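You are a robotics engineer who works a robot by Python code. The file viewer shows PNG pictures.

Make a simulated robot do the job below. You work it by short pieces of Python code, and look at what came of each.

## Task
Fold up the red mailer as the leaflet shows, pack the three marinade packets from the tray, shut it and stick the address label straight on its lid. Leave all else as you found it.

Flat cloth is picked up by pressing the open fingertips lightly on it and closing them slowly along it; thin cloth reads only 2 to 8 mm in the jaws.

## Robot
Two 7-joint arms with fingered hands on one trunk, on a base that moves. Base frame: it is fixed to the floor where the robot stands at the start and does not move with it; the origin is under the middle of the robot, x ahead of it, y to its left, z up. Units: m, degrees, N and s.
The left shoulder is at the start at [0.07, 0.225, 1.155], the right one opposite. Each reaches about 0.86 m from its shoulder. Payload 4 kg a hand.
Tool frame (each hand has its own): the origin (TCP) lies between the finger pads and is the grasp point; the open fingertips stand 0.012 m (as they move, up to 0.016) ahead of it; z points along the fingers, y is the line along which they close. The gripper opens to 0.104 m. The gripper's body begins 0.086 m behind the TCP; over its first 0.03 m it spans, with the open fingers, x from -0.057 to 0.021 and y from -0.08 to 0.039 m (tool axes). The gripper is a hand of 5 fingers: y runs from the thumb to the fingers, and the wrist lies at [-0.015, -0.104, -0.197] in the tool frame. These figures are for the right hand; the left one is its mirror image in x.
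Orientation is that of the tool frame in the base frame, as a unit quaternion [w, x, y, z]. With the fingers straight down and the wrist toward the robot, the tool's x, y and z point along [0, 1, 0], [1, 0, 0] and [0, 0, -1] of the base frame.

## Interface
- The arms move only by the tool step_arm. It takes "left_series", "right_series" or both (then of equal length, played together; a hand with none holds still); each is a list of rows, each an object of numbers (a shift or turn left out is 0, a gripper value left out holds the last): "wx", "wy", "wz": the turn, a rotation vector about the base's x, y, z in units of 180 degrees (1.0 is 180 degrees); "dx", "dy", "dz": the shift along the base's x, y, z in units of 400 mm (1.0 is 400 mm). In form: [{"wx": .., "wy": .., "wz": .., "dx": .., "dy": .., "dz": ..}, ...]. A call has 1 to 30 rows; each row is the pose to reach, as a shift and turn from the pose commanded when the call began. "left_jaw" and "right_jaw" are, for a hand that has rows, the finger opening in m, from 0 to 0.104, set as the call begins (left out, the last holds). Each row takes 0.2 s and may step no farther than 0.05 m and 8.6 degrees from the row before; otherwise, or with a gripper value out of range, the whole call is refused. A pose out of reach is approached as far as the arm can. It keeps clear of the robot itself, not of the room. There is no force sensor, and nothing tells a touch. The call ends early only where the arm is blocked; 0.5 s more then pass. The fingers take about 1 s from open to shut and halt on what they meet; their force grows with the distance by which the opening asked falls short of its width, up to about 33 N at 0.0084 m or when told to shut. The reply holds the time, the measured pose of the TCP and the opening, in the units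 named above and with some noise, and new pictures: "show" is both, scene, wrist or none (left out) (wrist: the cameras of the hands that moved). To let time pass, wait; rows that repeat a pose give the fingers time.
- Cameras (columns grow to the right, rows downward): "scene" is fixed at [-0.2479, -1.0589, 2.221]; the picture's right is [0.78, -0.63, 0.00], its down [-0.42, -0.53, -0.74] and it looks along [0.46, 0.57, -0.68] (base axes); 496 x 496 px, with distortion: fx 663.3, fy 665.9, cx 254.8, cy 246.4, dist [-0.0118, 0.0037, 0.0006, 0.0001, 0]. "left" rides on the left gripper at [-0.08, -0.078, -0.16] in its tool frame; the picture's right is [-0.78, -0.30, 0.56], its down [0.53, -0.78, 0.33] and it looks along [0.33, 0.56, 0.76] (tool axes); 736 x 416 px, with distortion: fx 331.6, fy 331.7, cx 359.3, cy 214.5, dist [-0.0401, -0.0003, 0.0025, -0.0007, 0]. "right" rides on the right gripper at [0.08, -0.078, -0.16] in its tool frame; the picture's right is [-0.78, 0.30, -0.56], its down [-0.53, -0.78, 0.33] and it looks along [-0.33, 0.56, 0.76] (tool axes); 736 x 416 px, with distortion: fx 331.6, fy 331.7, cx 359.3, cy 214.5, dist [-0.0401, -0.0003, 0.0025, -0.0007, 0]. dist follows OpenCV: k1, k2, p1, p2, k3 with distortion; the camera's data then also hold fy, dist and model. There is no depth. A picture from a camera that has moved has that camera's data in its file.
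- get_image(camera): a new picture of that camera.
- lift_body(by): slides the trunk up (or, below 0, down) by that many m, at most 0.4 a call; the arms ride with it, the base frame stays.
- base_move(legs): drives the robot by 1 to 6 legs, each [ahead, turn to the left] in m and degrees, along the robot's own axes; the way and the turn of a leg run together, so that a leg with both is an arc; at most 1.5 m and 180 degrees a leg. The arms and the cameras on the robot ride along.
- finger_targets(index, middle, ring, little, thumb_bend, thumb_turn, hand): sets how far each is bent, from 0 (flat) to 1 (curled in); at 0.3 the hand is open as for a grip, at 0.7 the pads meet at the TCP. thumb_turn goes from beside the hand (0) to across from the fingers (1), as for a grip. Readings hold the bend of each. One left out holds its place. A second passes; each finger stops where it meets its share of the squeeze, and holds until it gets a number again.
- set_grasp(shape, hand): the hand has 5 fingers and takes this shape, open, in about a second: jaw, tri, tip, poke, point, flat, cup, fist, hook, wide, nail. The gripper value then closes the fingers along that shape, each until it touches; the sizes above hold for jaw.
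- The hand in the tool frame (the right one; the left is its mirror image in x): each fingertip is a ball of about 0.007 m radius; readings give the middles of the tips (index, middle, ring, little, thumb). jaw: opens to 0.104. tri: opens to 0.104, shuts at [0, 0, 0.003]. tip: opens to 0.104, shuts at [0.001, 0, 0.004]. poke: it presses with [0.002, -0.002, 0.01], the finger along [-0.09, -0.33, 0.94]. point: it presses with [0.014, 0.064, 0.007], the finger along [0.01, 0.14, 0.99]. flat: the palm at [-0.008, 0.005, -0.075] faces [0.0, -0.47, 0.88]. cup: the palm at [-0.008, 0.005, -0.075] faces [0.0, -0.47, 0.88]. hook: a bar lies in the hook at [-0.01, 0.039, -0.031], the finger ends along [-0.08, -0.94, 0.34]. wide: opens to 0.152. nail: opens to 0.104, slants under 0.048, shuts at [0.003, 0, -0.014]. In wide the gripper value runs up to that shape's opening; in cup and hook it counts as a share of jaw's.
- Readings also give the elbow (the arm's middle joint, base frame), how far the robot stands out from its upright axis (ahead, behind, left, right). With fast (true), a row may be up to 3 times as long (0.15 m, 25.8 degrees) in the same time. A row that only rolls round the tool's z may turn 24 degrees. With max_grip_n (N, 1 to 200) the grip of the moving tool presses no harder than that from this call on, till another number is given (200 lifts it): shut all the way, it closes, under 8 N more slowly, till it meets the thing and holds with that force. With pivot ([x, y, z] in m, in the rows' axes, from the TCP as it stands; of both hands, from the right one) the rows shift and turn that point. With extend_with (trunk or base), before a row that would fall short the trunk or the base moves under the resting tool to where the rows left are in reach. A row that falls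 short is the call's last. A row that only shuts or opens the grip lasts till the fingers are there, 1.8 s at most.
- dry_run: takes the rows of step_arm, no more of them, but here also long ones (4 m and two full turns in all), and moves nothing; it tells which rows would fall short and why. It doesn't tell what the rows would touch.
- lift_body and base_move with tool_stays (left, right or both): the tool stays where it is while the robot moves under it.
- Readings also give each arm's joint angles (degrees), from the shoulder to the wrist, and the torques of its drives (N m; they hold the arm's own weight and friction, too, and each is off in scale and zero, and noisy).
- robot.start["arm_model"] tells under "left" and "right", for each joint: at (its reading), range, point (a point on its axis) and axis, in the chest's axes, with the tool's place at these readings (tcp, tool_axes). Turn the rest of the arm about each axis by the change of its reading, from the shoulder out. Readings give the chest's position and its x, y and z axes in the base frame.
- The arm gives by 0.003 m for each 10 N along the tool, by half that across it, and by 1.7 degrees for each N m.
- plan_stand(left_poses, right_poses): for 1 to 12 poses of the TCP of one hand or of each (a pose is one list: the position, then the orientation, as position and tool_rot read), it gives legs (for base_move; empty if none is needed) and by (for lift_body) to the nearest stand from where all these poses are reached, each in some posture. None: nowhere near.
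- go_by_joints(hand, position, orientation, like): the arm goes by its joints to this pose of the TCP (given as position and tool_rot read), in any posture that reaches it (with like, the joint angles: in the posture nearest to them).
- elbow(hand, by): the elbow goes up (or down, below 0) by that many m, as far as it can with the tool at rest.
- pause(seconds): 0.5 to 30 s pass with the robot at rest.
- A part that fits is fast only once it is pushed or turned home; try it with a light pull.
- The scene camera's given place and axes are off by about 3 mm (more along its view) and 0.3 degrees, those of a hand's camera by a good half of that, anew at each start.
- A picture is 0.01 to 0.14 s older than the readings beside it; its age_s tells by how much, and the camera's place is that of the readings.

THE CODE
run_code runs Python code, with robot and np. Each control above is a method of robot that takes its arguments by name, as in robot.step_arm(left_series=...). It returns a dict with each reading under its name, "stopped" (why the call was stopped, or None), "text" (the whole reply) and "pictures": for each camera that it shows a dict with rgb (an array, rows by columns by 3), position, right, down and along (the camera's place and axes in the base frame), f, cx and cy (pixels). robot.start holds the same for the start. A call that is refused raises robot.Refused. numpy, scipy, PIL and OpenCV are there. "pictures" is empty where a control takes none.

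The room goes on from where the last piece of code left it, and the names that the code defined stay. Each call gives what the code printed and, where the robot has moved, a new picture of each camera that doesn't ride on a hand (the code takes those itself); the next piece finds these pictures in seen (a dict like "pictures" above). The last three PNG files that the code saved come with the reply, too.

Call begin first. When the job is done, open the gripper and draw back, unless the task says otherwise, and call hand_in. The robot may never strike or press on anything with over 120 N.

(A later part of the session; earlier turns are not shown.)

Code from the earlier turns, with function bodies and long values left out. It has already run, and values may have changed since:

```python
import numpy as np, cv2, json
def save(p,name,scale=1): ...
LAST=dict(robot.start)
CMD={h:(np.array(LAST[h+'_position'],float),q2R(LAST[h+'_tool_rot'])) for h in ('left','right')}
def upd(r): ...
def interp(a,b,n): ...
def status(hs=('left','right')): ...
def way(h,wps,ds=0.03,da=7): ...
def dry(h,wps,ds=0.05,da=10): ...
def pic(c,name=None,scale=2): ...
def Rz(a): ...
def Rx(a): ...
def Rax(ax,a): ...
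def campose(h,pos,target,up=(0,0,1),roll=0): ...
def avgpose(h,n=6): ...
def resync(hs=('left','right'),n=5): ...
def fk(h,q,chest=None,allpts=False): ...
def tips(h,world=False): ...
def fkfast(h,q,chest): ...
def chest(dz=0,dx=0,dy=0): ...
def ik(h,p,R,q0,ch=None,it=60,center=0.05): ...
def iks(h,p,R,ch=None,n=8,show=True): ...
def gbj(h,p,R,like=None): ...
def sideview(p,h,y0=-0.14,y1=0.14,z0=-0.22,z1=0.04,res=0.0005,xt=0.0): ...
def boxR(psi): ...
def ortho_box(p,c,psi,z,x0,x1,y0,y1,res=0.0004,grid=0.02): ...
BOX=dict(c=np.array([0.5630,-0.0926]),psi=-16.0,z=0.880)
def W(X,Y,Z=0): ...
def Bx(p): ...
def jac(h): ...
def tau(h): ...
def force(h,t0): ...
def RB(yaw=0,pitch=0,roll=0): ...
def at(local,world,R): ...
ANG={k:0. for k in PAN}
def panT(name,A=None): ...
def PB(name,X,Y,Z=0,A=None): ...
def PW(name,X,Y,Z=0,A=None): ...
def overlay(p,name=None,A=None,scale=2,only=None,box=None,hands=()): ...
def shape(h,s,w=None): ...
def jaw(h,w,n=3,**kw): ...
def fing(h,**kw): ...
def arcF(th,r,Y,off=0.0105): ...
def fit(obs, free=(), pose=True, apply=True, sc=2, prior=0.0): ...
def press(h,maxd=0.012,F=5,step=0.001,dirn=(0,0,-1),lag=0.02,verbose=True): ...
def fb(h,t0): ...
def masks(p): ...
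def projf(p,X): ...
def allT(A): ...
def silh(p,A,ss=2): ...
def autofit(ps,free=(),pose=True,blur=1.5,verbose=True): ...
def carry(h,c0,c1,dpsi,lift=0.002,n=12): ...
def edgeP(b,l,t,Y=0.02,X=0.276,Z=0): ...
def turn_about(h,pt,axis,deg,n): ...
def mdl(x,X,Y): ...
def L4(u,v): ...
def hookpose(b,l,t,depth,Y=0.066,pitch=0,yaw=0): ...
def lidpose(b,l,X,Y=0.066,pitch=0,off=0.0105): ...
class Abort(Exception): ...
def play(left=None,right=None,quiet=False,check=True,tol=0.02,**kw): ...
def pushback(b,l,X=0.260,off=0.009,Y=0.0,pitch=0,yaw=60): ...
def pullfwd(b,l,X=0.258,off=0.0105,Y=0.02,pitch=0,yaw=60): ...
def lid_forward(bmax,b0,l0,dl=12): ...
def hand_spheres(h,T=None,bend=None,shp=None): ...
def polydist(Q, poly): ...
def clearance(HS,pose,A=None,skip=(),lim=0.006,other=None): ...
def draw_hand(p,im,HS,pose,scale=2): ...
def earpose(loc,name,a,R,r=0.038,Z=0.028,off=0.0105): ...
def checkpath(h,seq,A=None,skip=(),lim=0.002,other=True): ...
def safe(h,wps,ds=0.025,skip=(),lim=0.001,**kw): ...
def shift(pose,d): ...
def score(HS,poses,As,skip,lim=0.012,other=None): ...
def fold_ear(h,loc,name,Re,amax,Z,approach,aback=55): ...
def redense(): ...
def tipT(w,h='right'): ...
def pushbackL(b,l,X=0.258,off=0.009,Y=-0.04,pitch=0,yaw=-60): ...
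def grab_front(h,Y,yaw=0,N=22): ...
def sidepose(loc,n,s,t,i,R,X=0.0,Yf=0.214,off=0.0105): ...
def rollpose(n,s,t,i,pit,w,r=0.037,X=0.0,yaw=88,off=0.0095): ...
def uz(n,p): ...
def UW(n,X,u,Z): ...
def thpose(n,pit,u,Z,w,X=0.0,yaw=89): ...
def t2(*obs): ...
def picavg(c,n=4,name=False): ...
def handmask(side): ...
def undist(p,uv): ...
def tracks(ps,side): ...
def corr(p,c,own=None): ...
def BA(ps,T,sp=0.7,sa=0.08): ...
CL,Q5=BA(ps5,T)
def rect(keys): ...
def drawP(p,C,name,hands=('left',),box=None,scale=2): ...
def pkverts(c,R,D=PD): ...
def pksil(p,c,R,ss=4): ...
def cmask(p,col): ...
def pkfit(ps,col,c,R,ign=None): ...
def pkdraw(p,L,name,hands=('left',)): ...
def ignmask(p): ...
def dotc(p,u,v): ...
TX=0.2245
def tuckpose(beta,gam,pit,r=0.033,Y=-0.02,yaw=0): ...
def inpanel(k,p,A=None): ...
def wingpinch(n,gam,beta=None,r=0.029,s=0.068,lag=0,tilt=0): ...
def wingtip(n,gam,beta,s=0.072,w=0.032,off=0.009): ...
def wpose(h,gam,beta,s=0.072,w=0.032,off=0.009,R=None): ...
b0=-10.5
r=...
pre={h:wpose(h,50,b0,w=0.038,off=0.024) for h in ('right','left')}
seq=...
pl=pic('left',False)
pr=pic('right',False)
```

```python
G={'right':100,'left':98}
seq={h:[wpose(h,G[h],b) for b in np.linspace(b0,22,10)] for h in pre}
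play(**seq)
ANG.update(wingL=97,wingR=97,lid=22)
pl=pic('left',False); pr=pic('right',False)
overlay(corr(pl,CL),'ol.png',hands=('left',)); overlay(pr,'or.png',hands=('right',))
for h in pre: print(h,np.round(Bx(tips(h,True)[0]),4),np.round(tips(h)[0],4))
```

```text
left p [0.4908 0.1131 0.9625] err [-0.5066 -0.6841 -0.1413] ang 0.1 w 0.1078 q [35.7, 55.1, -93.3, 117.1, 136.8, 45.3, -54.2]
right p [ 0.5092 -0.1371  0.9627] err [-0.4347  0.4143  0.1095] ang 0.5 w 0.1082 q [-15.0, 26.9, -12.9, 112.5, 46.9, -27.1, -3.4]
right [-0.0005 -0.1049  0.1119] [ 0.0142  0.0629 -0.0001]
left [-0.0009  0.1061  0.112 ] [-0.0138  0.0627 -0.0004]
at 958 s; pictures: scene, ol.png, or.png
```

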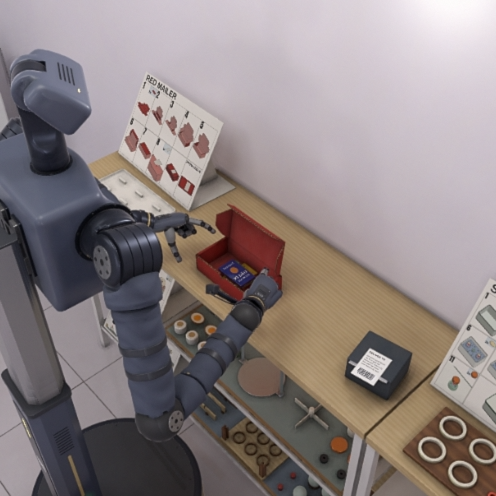

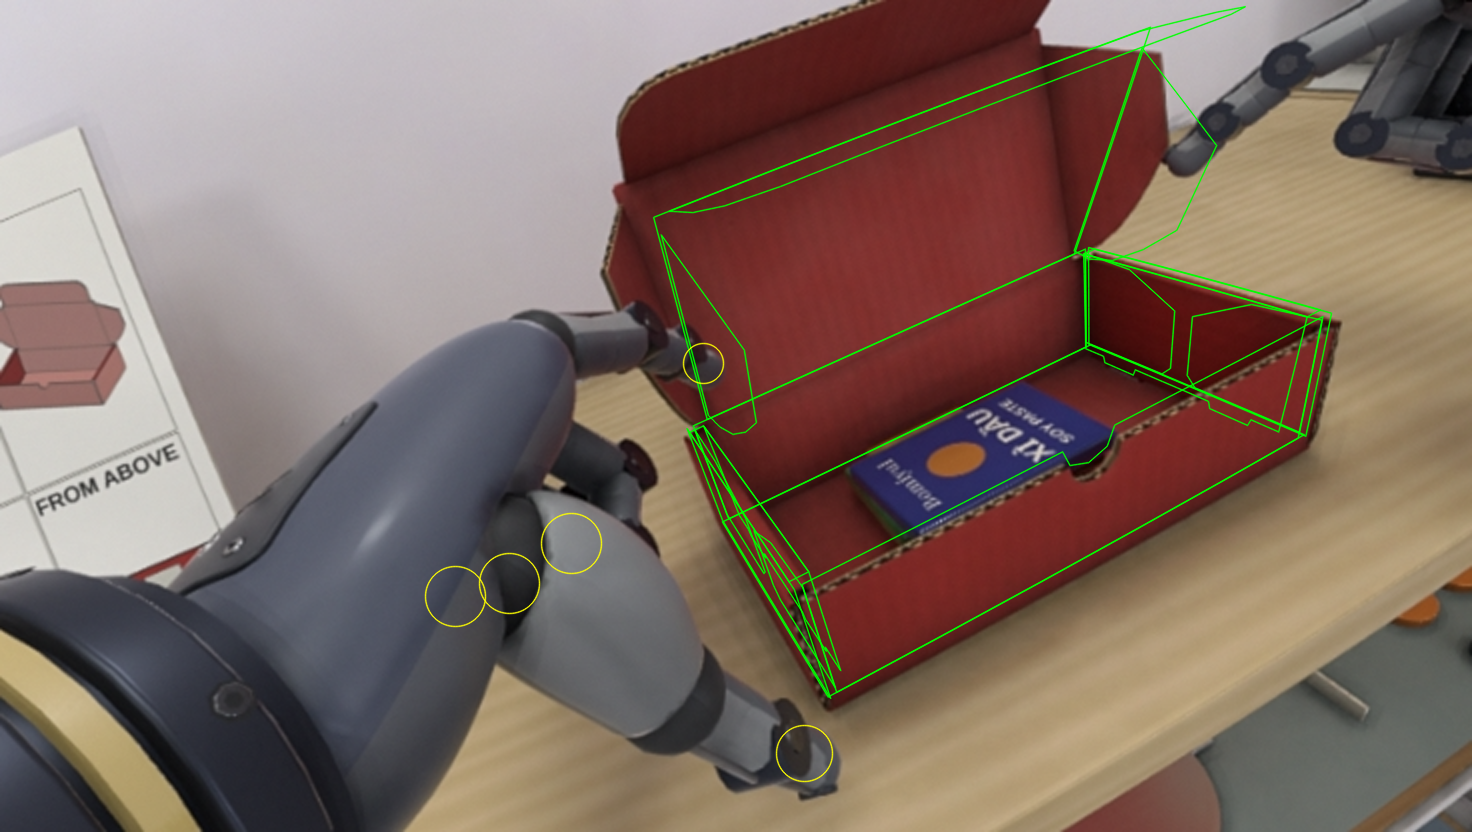

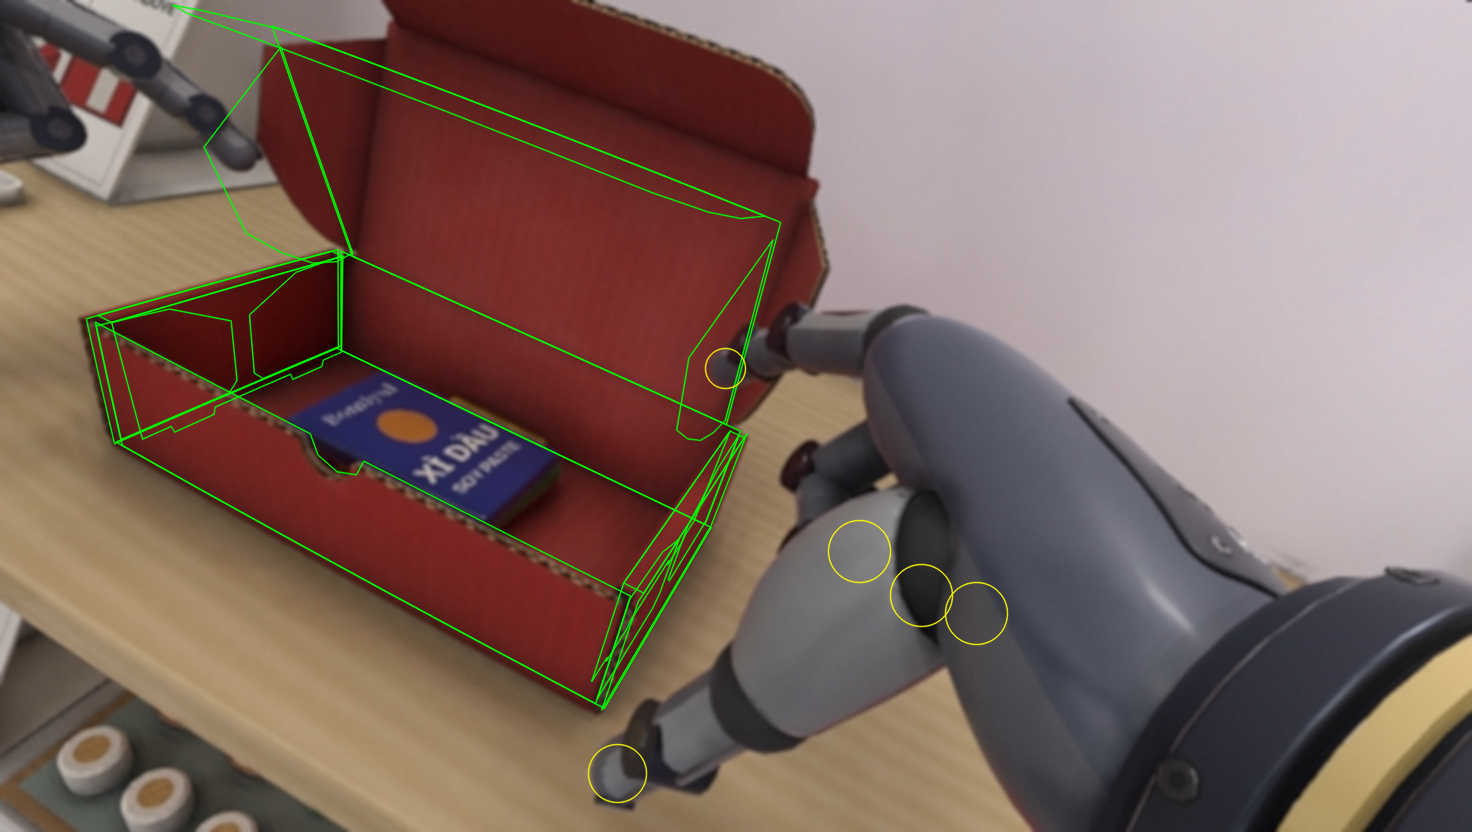

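```python
ANG.update(wingL=60,wingR=60,lid=-9)
sq={h:interp(CMD[h],(CMD[h][0]+[-0.01,(0.07 if h=='left' else -0.07),0.03],CMD[h][1]),4) for h in ('left','right')}
play(**sq)
pl=picavg('left',2,False); pr=picavg('right',2,False)
autofit([corr(pl,CL),pr],['lid','wingL','wingR','tuck'])
overlay(corr(pl,CL),'ol.png',hands=('left',)); overlay(pr,'or.png',hands=('right',))
```

```text
left p [0.4806 0.1846 0.9929] err [-0.7066  0.8159  0.2587] ang 0.1 w 0.1078 q [35.2, 69.4, -91.2, 122.4, 131.0, 37.8, -46.3]
right p [ 0.5007 -0.2064  0.9915] err [ 1.0653  1.1143 -1.0905] ang 0.7 w 0.1082 q [-19.5, 41.6, -7.8, 115.4, 62.5, -22.5, -5.6]
c [ 0.5508 -0.0088] psi 3.6 {'lid': -11.2, 'wingL': 66.9, 'wingR': 67.8, 'tuck': 62.6} rms 0.063
at 960 s; pictures: scene, ol.png, or.png
```

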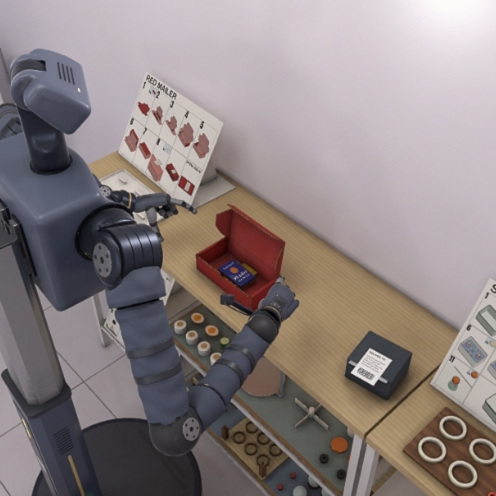

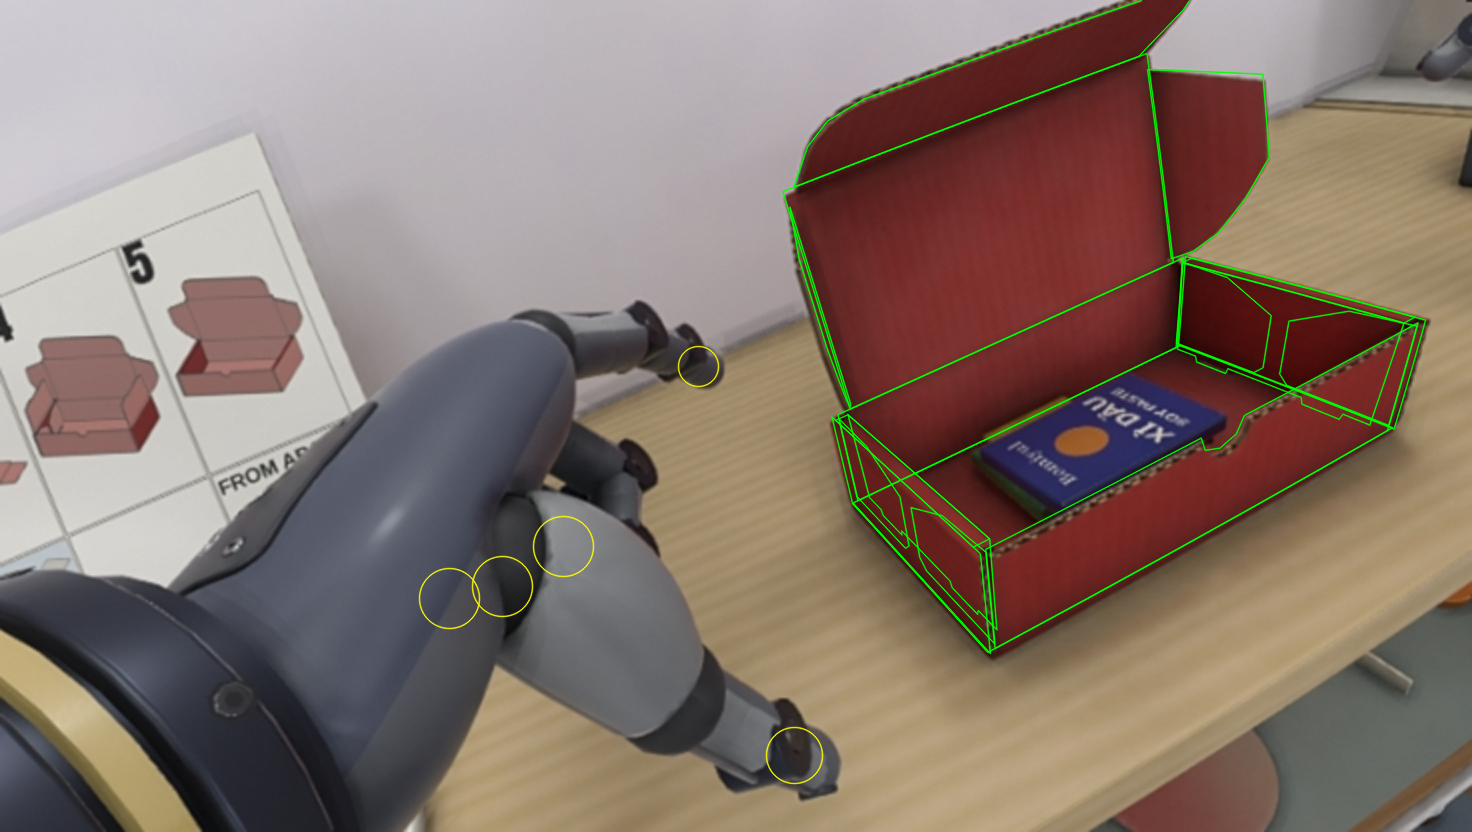

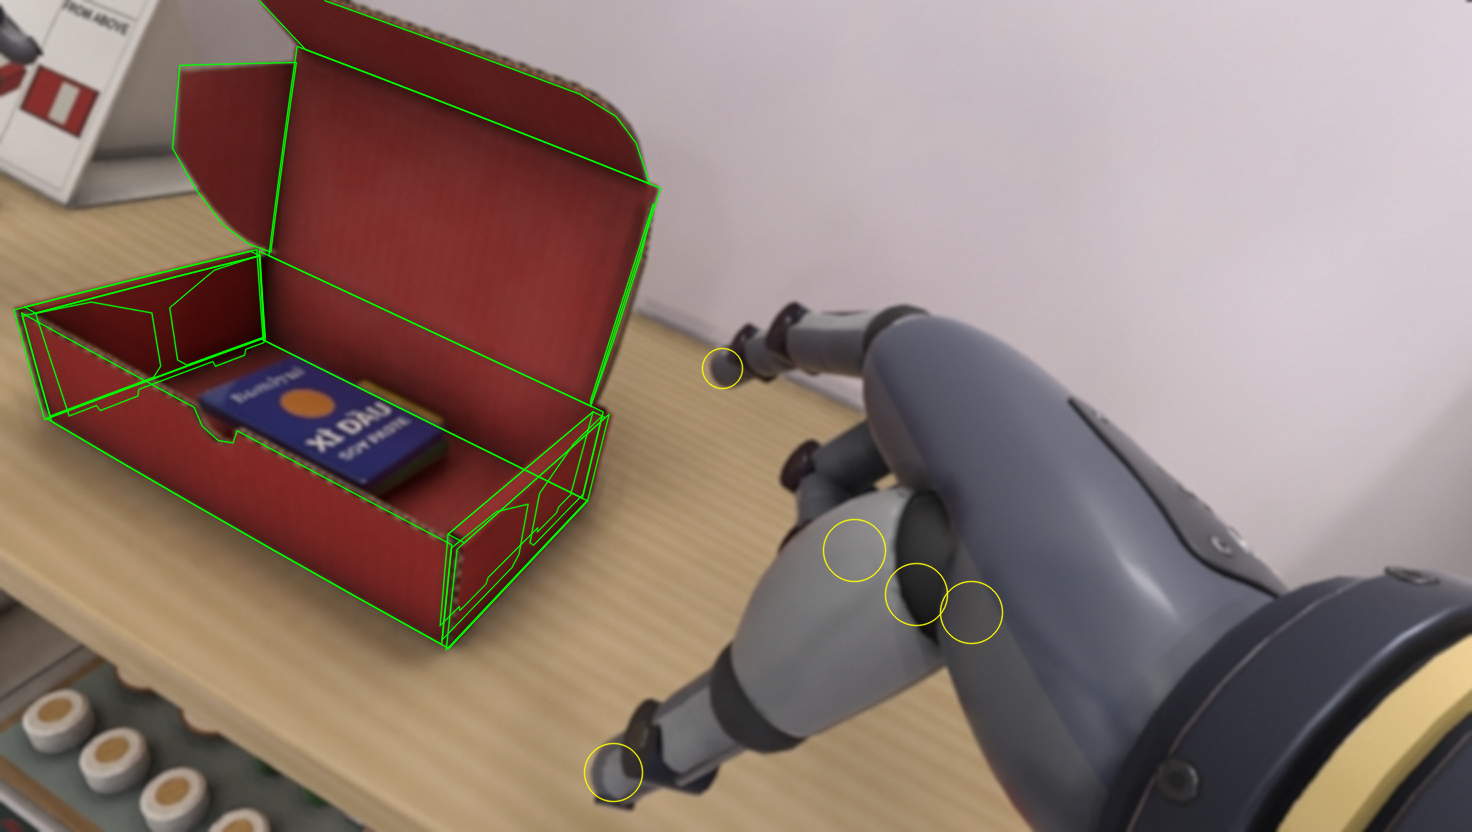

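```python
for h in ('left','right'): shape(h,'tri',0.041); print(h,np.round(tips(h),4).tolist())
TL_={h:np.array(tips(h)) for h in ('left','right')}
def corner(h,beta,gam=98,phi=15,lift=0.0,s=0.079,w=0.031,r=0.008,tk=64,off=0.0095):
    n='R' if h=='right' else 'L'; sy=-1 if h=='right' else 1
    ti,tt=TL_[h][0],TL_[h][4]; d=np.linalg.norm(ti-tt)
    A={'lid':beta,'tuck':tk}
    T=wingtip(n,gam,beta,s+lift,w,off)
    I0=PW('tuck',TX+r,0,-0.009,A)+lift*(PW('lid',1,0,0,A)-PW('lid',0,0,0,A))
    ey=Rz(BOX['psi'])@np.array([0,sy,0.])
    v=I0-T; v-=ey*(v@ey); lat=np.sqrt(max(1e-6,d*d-v@v)); y=(v-ey*lat)/d
    z1=-ey-y*(-ey@y); z1/=np.linalg.norm(z1); z2=np.cross(y,z1)
    if z2@(PW('lid',0,0,1,A)-PW('lid',0,0,0,A))>0: z2=-z2
    z=np.cos(np.radians(phi))*z1+np.sin(np.radians(phi))*z2
    yl=(ti-tt)/d; zl=np.array([0,0,1.]); zl-=yl*(zl@yl); zl/=np.linalg.norm(zl)
    R=np.stack([np.cross(y,z),y,z],1)@np.stack([np.cross(yl,zl),yl,zl],1).T
    return at(tt,T,R)
c0,C0=chest()
for phi0,phi1 in ((20,20),(40,15),(55,25)):
  print('phi',phi0,phi1)
  for h in ('left','right'):
    k='wingR' if h=='right' else 'wingL'
    bs=np.linspace(-11,50,6); seq=[corner(h,b,phi=phi0+(phi1-phi0)*(b+11)/61) for b in bs]
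    print(' ',h,checkpath(h,seq,[{k:98,'lid':b,'tuck':64} for b in bs],lim=0.008,other=False), 'idx',np.round(Bx(seq[0][0]+seq[0][1]@TL_[h][0]),3))
    for i in (0,5):
        o=iks(h,*seq[i],n=4,show=False); print('    ',[(np.round(r[0]).astype(int).tolist(),int(r[4])) for r in o[:3]],'wrist',np.round(Bx(seq[i][0]+seq[i][1]@[0,-0.104,-0.197]),2))
```

```text
left [[-0.0095, 0.0269, 0.0038], [0.0081, 0.0277, 0.0045], [0.0246, -0.007, -0.0546], [0.0368, -0.0077, -0.0611], [-0.0001, -0.0279, 0.003]]
right [[0.0079, 0.0284, 0.004], [-0.009, 0.0279, 0.0029], [-0.0247, -0.0069, -0.0559], [-0.0363, -0.008, -0.062], [0.0, -0.0288, 0.0022]]
phi 20 20
  left {('index_d', 'lid'): (3.8, 0), ('middle_d', 'lid'): (0.7, 0), ('index_d', 'tuck'): (-1.9, 0), ('middle_d', 'tuck'): (2.2, 0), ('thumb_d', 'wingL'): (-2.9, 0)} idx [0.077 0.086 0.177]
     [([28, 42, -53, 82, -18, 31, 105], 62), ([49, 48, -87, 82, 28, 32, 74], 60), ([11, 13, -2, 82, 98, -59, -42], 35)] wrist [-0.02  0.31  0.2 ]
     [([27, 41, -75, 70, 20, 69, 11], 46), ([4, 23, -22, 70, -31, 72, 41], 43), ([2, 3, 8, 70, 118, -87, -125], 26)] wrist [-0.1   0.31  0.06]
  right {('index_d', 'lid'): (3.7, 0), ('middle_d', 'lid'): (-0.1, 0), ('index_d', 'tuck'): (-2.0, 0), ('middle_d', 'tuck'): (1.1, 0), ('thumb_d', 'wingR'): (-2.8, 0)} idx [ 0.077 -0.081  0.177]
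     [([38, 40, -58, 69, -23, 47, 109], 62), ([54, 43, -89, 69, 10, 45, 90], 58), ([21, 17, -8, 69, 104, -69, -49], 39)] wrist [-0.01 -0.31  0.2 ]
     [([32, 41, -76, 65, 12, 73, 18], 41), ([12, 28, -28, 65, -30, 77, 42], 38), ([8, 9, 5, 65, 118, -91, -124], 23)] wrist [-0.1  -0.31  0.07]
phi 40 15
  left {('index_d', 'lid'): (3.4, 0), ('middle_d', 'lid'): (0.5, 5), ('index_d', 'tuck'): (-1.9, 0), ('middle_d', 'tuck'): (1.5, 0), ('thumb_d', 'wingL'): (-2.9, 4)} idx [0.077 0.086 0.177]
     [([33, 50, -66, 99, 69, 7, 12], 45), ([23, 47, -52, 99, -23, 3, 98], 45), ([4, 20, -11, 99, 81, -35, -32], 42)] wrist [-0.07  0.27  0.23]
     [([30, 41, -76, 69, 16, 69, 17], 45), ([7, 25, -25, 69, -31, 73, 44], 42), ([4, 6, 6, 69, 118, -88, -121], 27)] wrist [-0.09  0.31  0.07]
  right {('index_d', 'lid'): (3.4, 0), ('middle_d', 'lid'): (-0.3, 5), ('index_d', 'tuck'): (-2.0, 3), ('middle_d', 'tuck'): (0.8, 0), ('thumb_d', 'wingR'): (-2.9, 5)} idx [ 0.077 -0.081  0.177]
     [([54, 51, -90, 90, 32, 19, 56], 54), ([33, 47, -58, 90, -29, 19, 104], 54), ([13, 24, -15, 90, 95, -44, -45], 47)] wrist [-0.06 -0.27  0.23]
     [([35, 40, -77, 63, 8, 75, 24], 40), ([15, 29, -33, 63, -29, 78, 45], 36), ([10, 11, 2, 63, 118, -93, -122], 22)] wrist [-0.09 -0.31  0.08]
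phi 55 25
  left {('index_d', 'lid'): (3.2, 0), ('middle_d', 'lid'): (0.8, 5), ('index_d', 'tuck'): (-1.9, 2), ('middle_d', 'tuck'): (1.1, 0), ('thumb_d', 'wingL'): (-2.8, 5)} idx [0.077 0.086 0.177]
     [([22, 46, -54, 108, -28, -18, 92], 36), ([0, 20, -16, 108, 46, -26, -8], 36), ([47, 52, -88, 108, 131, 30, -51], 33)] wrist [-0.1   0.23  0.24]
     [([25, 40, -75, 72, 23, 69, 5], 46), ([1, 21, -19, 72, -30, 71, 37], 43), ([0, 1, 10, 72, 118, -86, -128], 24)] wrist [-0.11  0.3   0.05]
  right {('index_d', 'lid'): (3.2, 0), ('middle_d', 'lid'): (0.1, 5), ('index_d', 'tuck'): (-2.0, 5), ('middle_d', 'tuck'): (0.8, 1), ('thumb_d', 'wingR'): (-2.8, 5)} idx [ 0.077 -0.081  0.177]
     [([44, 53, -78, 101, 105, 10, -32], 43), ([13, 36, -31, 101, 76, -19, -26], 43), ([7, 24, -15, 101, 73, -33, -35], 43)] wrist [-0.09 -0.24  0.24]
     [([24, 40, -65, 67, 7, 71, 17], 43), ([8, 26, -24, 67, -30, 75, 38], 39), ([5, 7, 8, 67, 117, -90, -127], 24)] wrist [-0.12 -0.3   0.07]
at 966 s; pictures: scene
```

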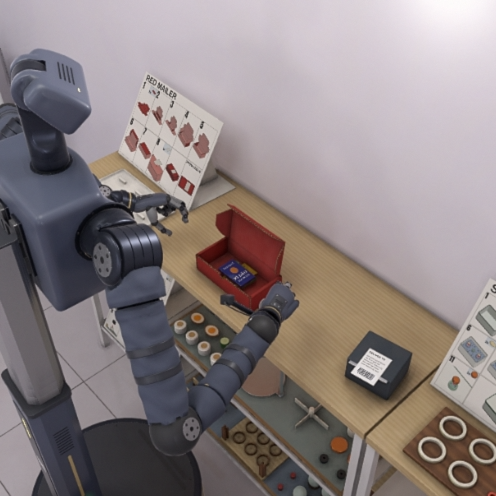

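```python
def cpose(h,beta,gam=98,lift=0.0,out=0.0,**k):
    phi=25-25*(beta+11)/61
    p,R=corner(h,beta,gam=gam,phi=phi,lift=lift,off=0.0108,**k)
    return p+out*(Rz(BOX['psi'])@np.array([0,1. if h=='left' else -1.,0])),R
ANG.update(wingL=66,wingR=66,lid=-11,tuck=62); BOX['psi']=3.9
for h in ('left','right'):
    a=cpose(h,-11,lift=0.008,out=0.075); b=cpose(h,-11,lift=0.008,out=0.036)
    print(h,checkpath(h,way(h,[a,b],0.006,3),lim=0.015))
    print(dry(h,[a,b,cpose(h,-11)]+[cpose(h,x) for x in (0,15,30,50)])[:200])
```

```text
left {('thumb_d', 'wingL'): (13.8, 29)}
every row is in reach
left fingertips at the last pose, as now bent (base frame): [[0.506, 0.075, 1.016], [0.523, 0.077, 1.019], [0.532, 0.146, 1.009], [0.543, 0.154, 1.012], [0.518, 0.097, 0.966]]
right {('thumb_d', 'wingR'): (13.8, 30)}
every row is in reach
right fingertips at the last pose, as now bent (base frame): [[0.519, -0.092, 1.016], [0.536, -0.093, 1.019], [0.553, -0.161, 1.014], [0.564, -0.167, 1.017], [0.534, -0.116, 0.96
at 966 s; pictures: scene
```

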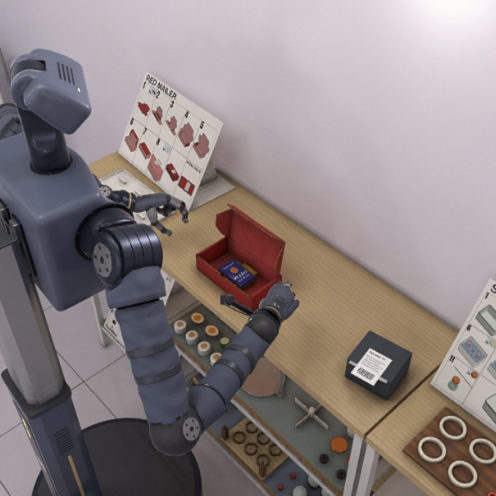

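```python
for h in ('left','right'):
    a=cpose(h,-11,lift=0.008,out=0.075); b=cpose(h,-11,lift=0.008,out=0.036)
    safe(h,[a,b])
pl=picavg('left',2,False); pr=picavg('right',2,False)
overlay(corr(pl,CL),'ol.png',hands=('left',)); overlay(pr,'or.png',hands=('right',))
```

```text
left p [0.604  0.1324 1.049 ] err [-0.695  -1.5369  0.2714] ang 0.2 w 0.0411 q [58.0, 54.0, -99.6, 87.2, 44.3, 32.8, 60.2]
right p [ 0.6225 -0.1395  1.0494] err [-0.4136  0.2106  0.1693] ang 0.5 w 0.0409 q [22.1, 29.6, -19.4, 73.0, 117.5, -58.5, -52.0]
at 970 s; pictures: scene, ol.png, or.png
```

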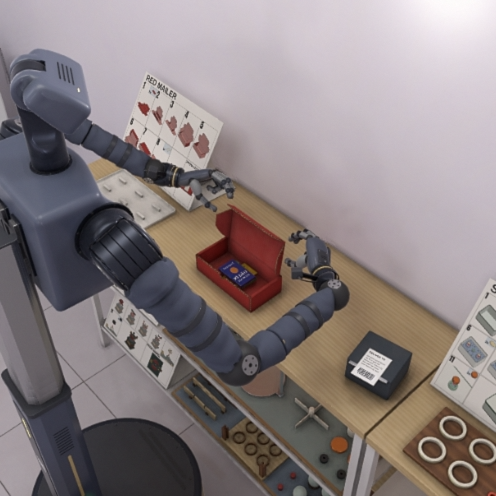

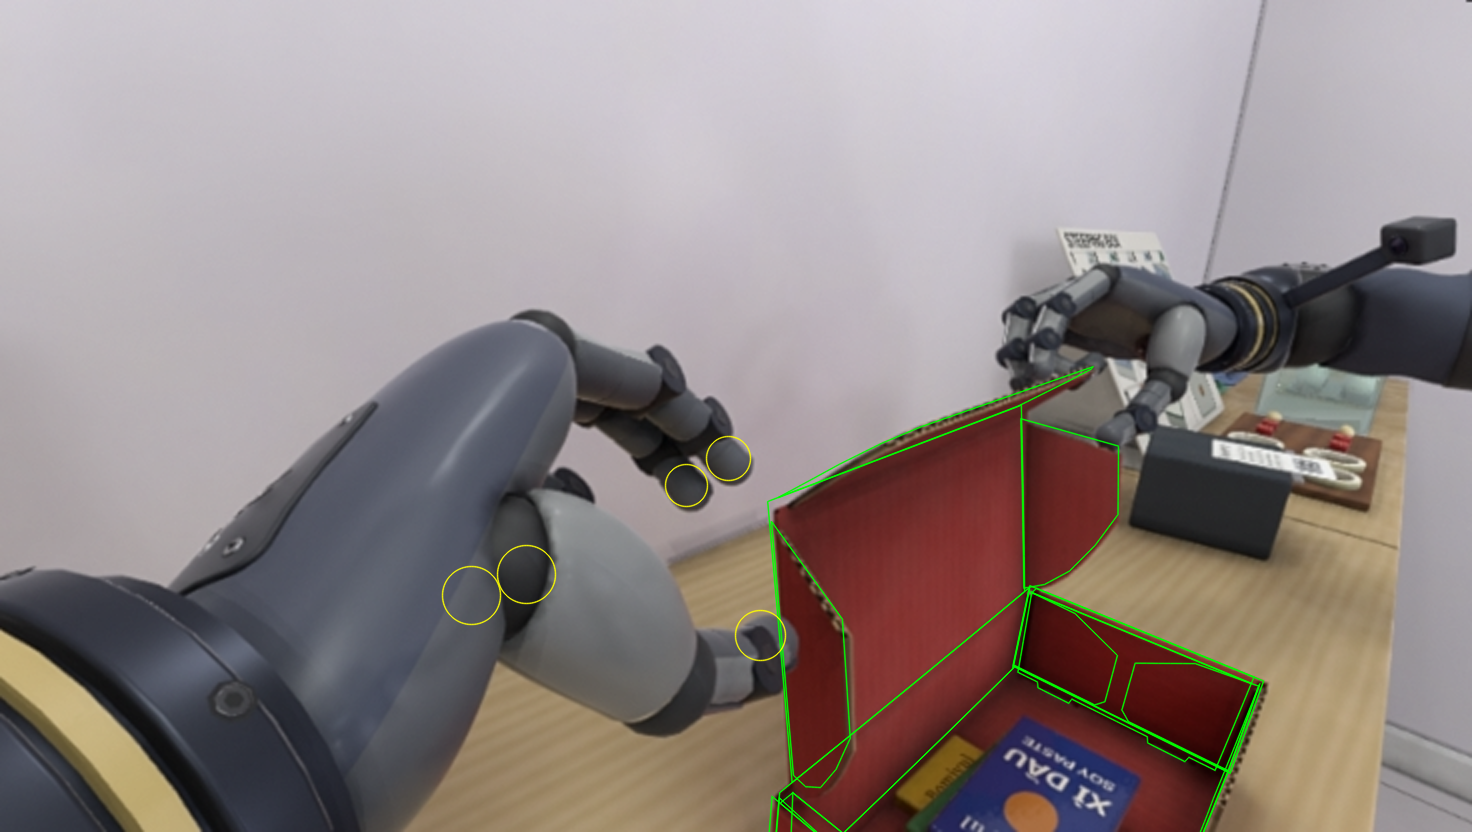

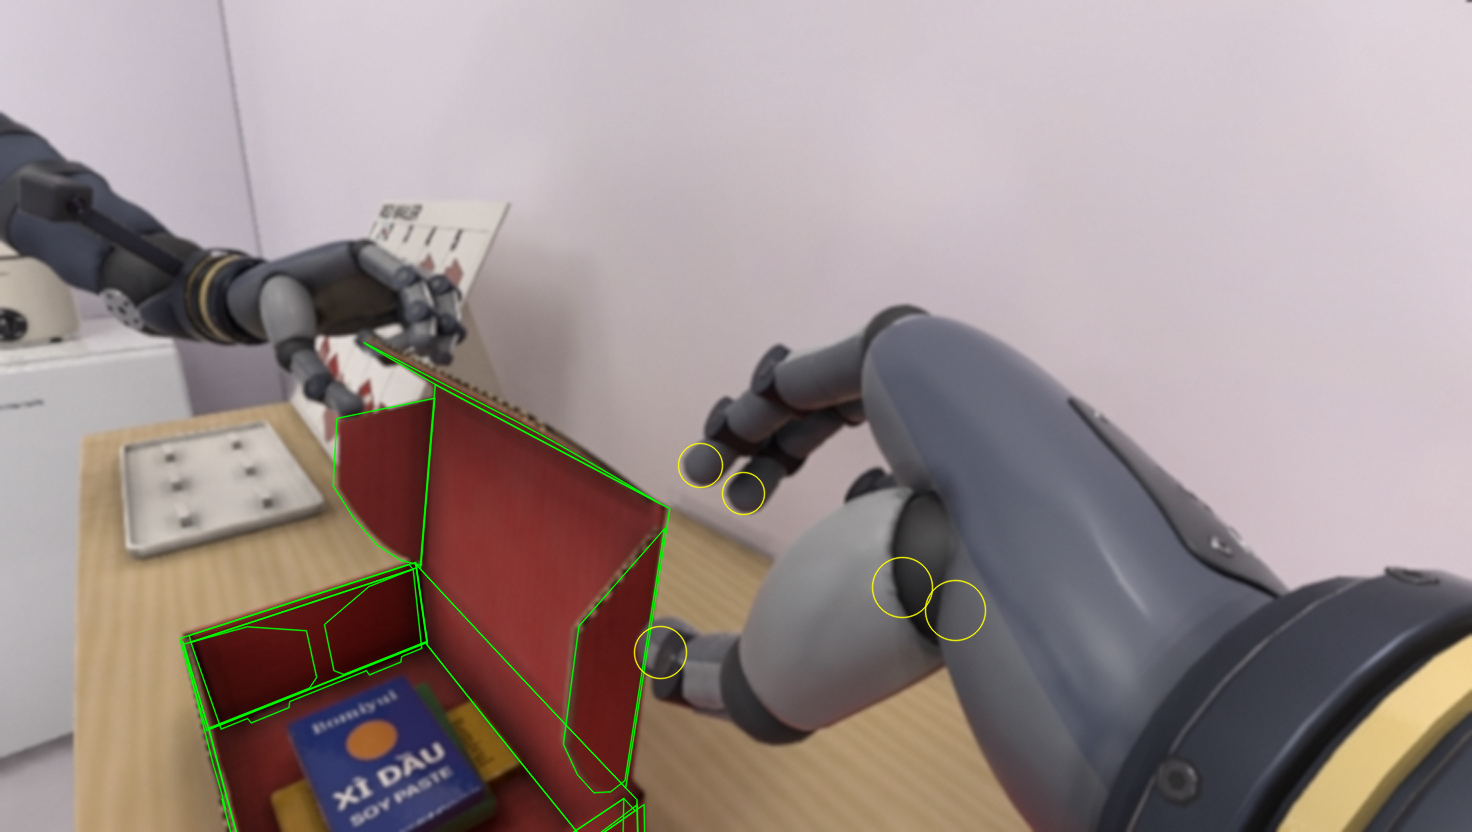

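```python
seq={h:[cpose(h,-11,lift=0.005,out=o) for o in np.linspace(0.030,0,8)] for h in ('left','right')}
play(**seq)
ANG.update(wingL=98,wingR=98)
pl=picavg('left',2,False); pr=picavg('right',2,False)
overlay(corr(pl,CL),'ol.png',hands=('left',)); overlay(pr,'or.png',hands=('right',))
```

```text
left p [0.605  0.0989 1.0452] err [-1.5725  0.9186 -0.5837] ang 0.2 w 0.041 q [56.8, 50.5, -97.9, 88.3, 48.9, 28.9, 54.5]
right p [ 0.6209 -0.1033  1.0476] err [1.006  0.5329 1.3142] ang 0.5 w 0.04 q [21.5, 27.2, -21.4, 76.3, 114.4, -54.3, -49.5]
at 972 s; pictures: scene, ol.png, or.png
```

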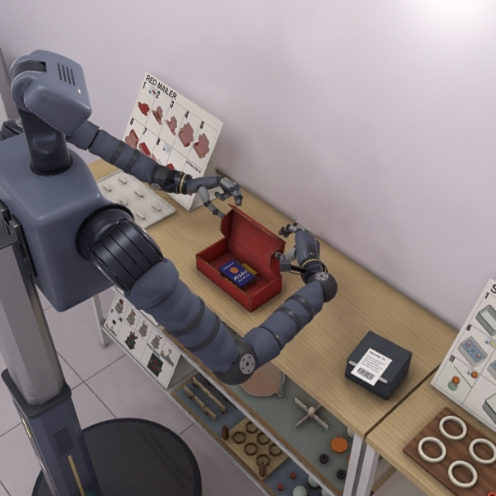

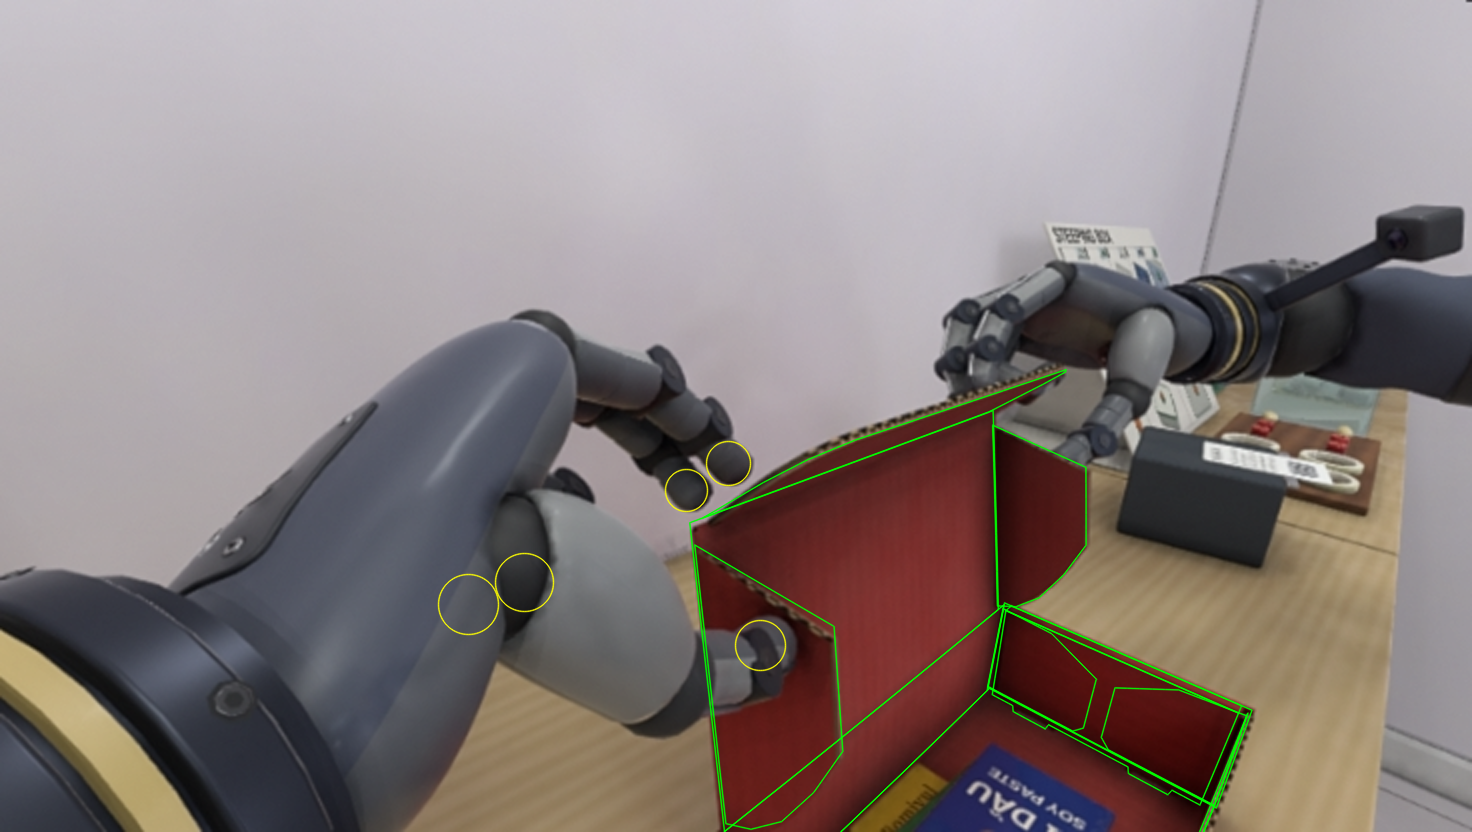

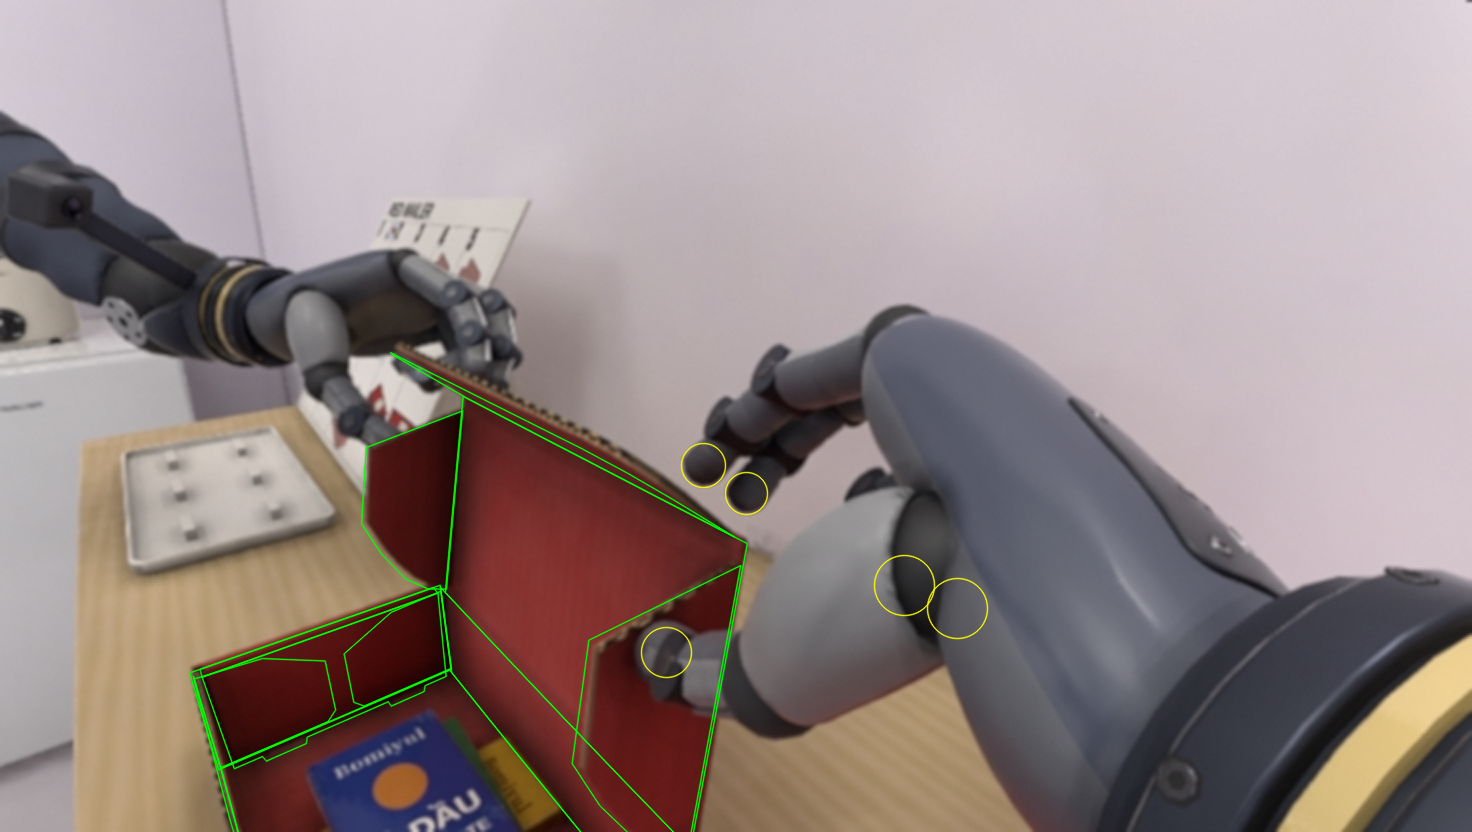

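```python
GG={'left':98,'right':100}
seq={h:[cpose(h,-11,GG[h],lift=0.002),cpose(h,-11,GG[h],lift=0.0)]+[cpose(h,b,GG[h],lift=-0.001) for b in np.linspace(-8,18,9)] for h in ('left','right')}
play(**seq)
ANG.update(lid=18,tuck=64)
pl=picavg('left',2,False); pr=picavg('right',2,False)
overlay(corr(pl,CL),'ol.png',hands=('left',)); overlay(pr,'or.png',hands=('right',))
```

```text
left p [0.5564 0.0935 1.0296] err [-1.0387 -0.4699  0.4677] ang 0.2 w 0.0379 q [48.0, 46.6, -96.2, 78.4, 36.6, 55.4, 41.0]
right p [ 0.5698 -0.1044  1.0303] err [-0.4144  1.3063  0.9511] ang 0.5 w 0.0426 q [15.6, 21.4, -13.3, 69.6, 125.0, -72.5, -83.9]
at 974 s; pictures: scene, ol.png, or.png
```

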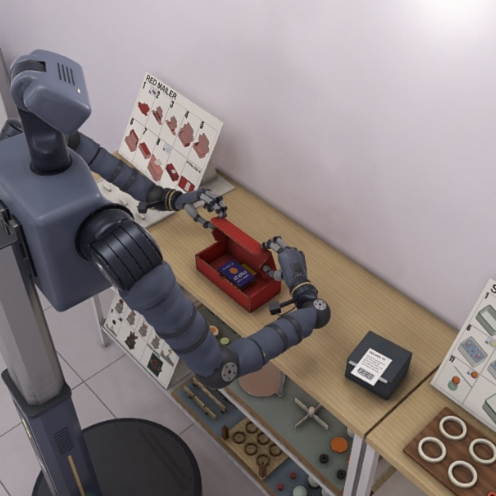

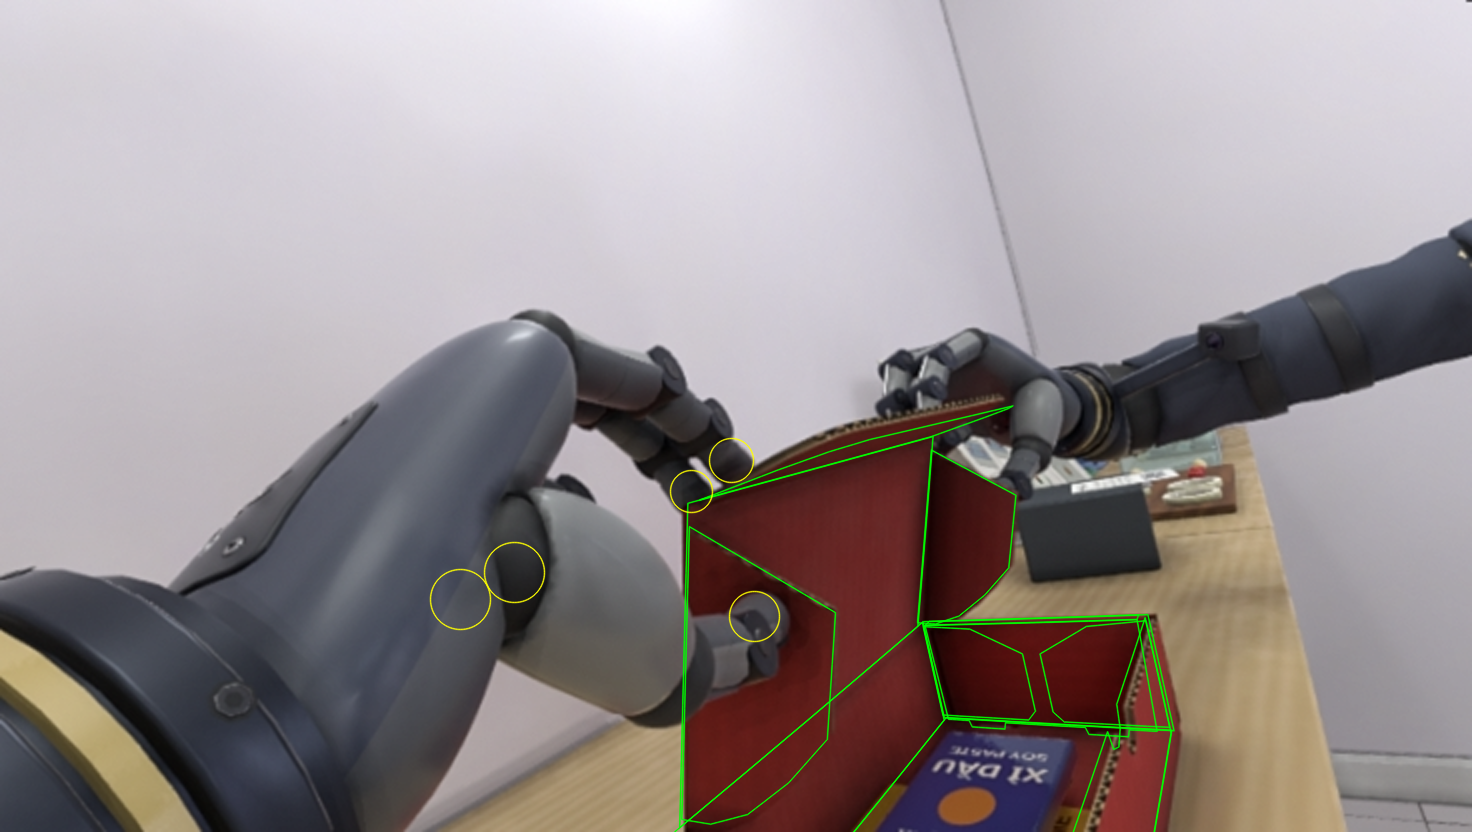

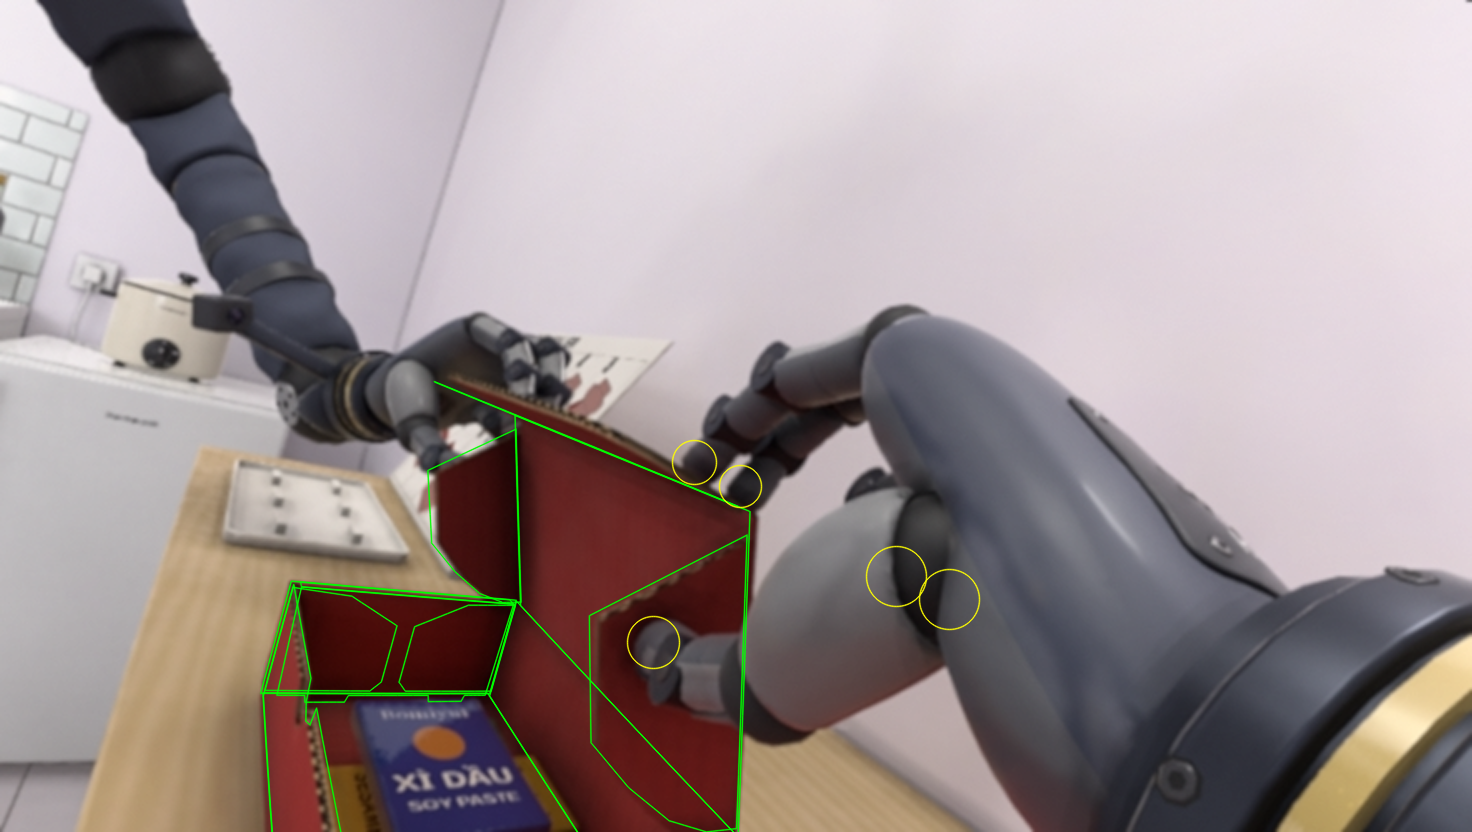

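```python
seq={h:[cpose(h,b,GG[h],lift=-0.001) for b in np.linspace(20.5,33,6)] for h in ('left','right')}
play(**seq)
ANG.update(lid=32,tuck=62)
pl=picavg('left',2,False); pr=picavg('right',2,False)
overlay(corr(pl,CL),'ol.png',hands=('left',),only=['lid','wingL','wingR','base']); save(pr,'r.png',2)
```

```text
left p [0.5341 0.0933 1.016 ] err [-2.2706  1.1796  1.317 ] ang 0.1 w 0.0396 q [46.1, 43.4, -96.2, 71.7, 29.3, 66.2, 34.5]
right p [ 0.5481 -0.1062  1.0152] err [-0.9198  0.6303  0.5173] ang 0.5 w 0.0415 q [16.9, 19.3, -12.3, 62.3, 126.2, -84.5, -99.3]
at 976 s; pictures: scene, ol.png, r.png
```

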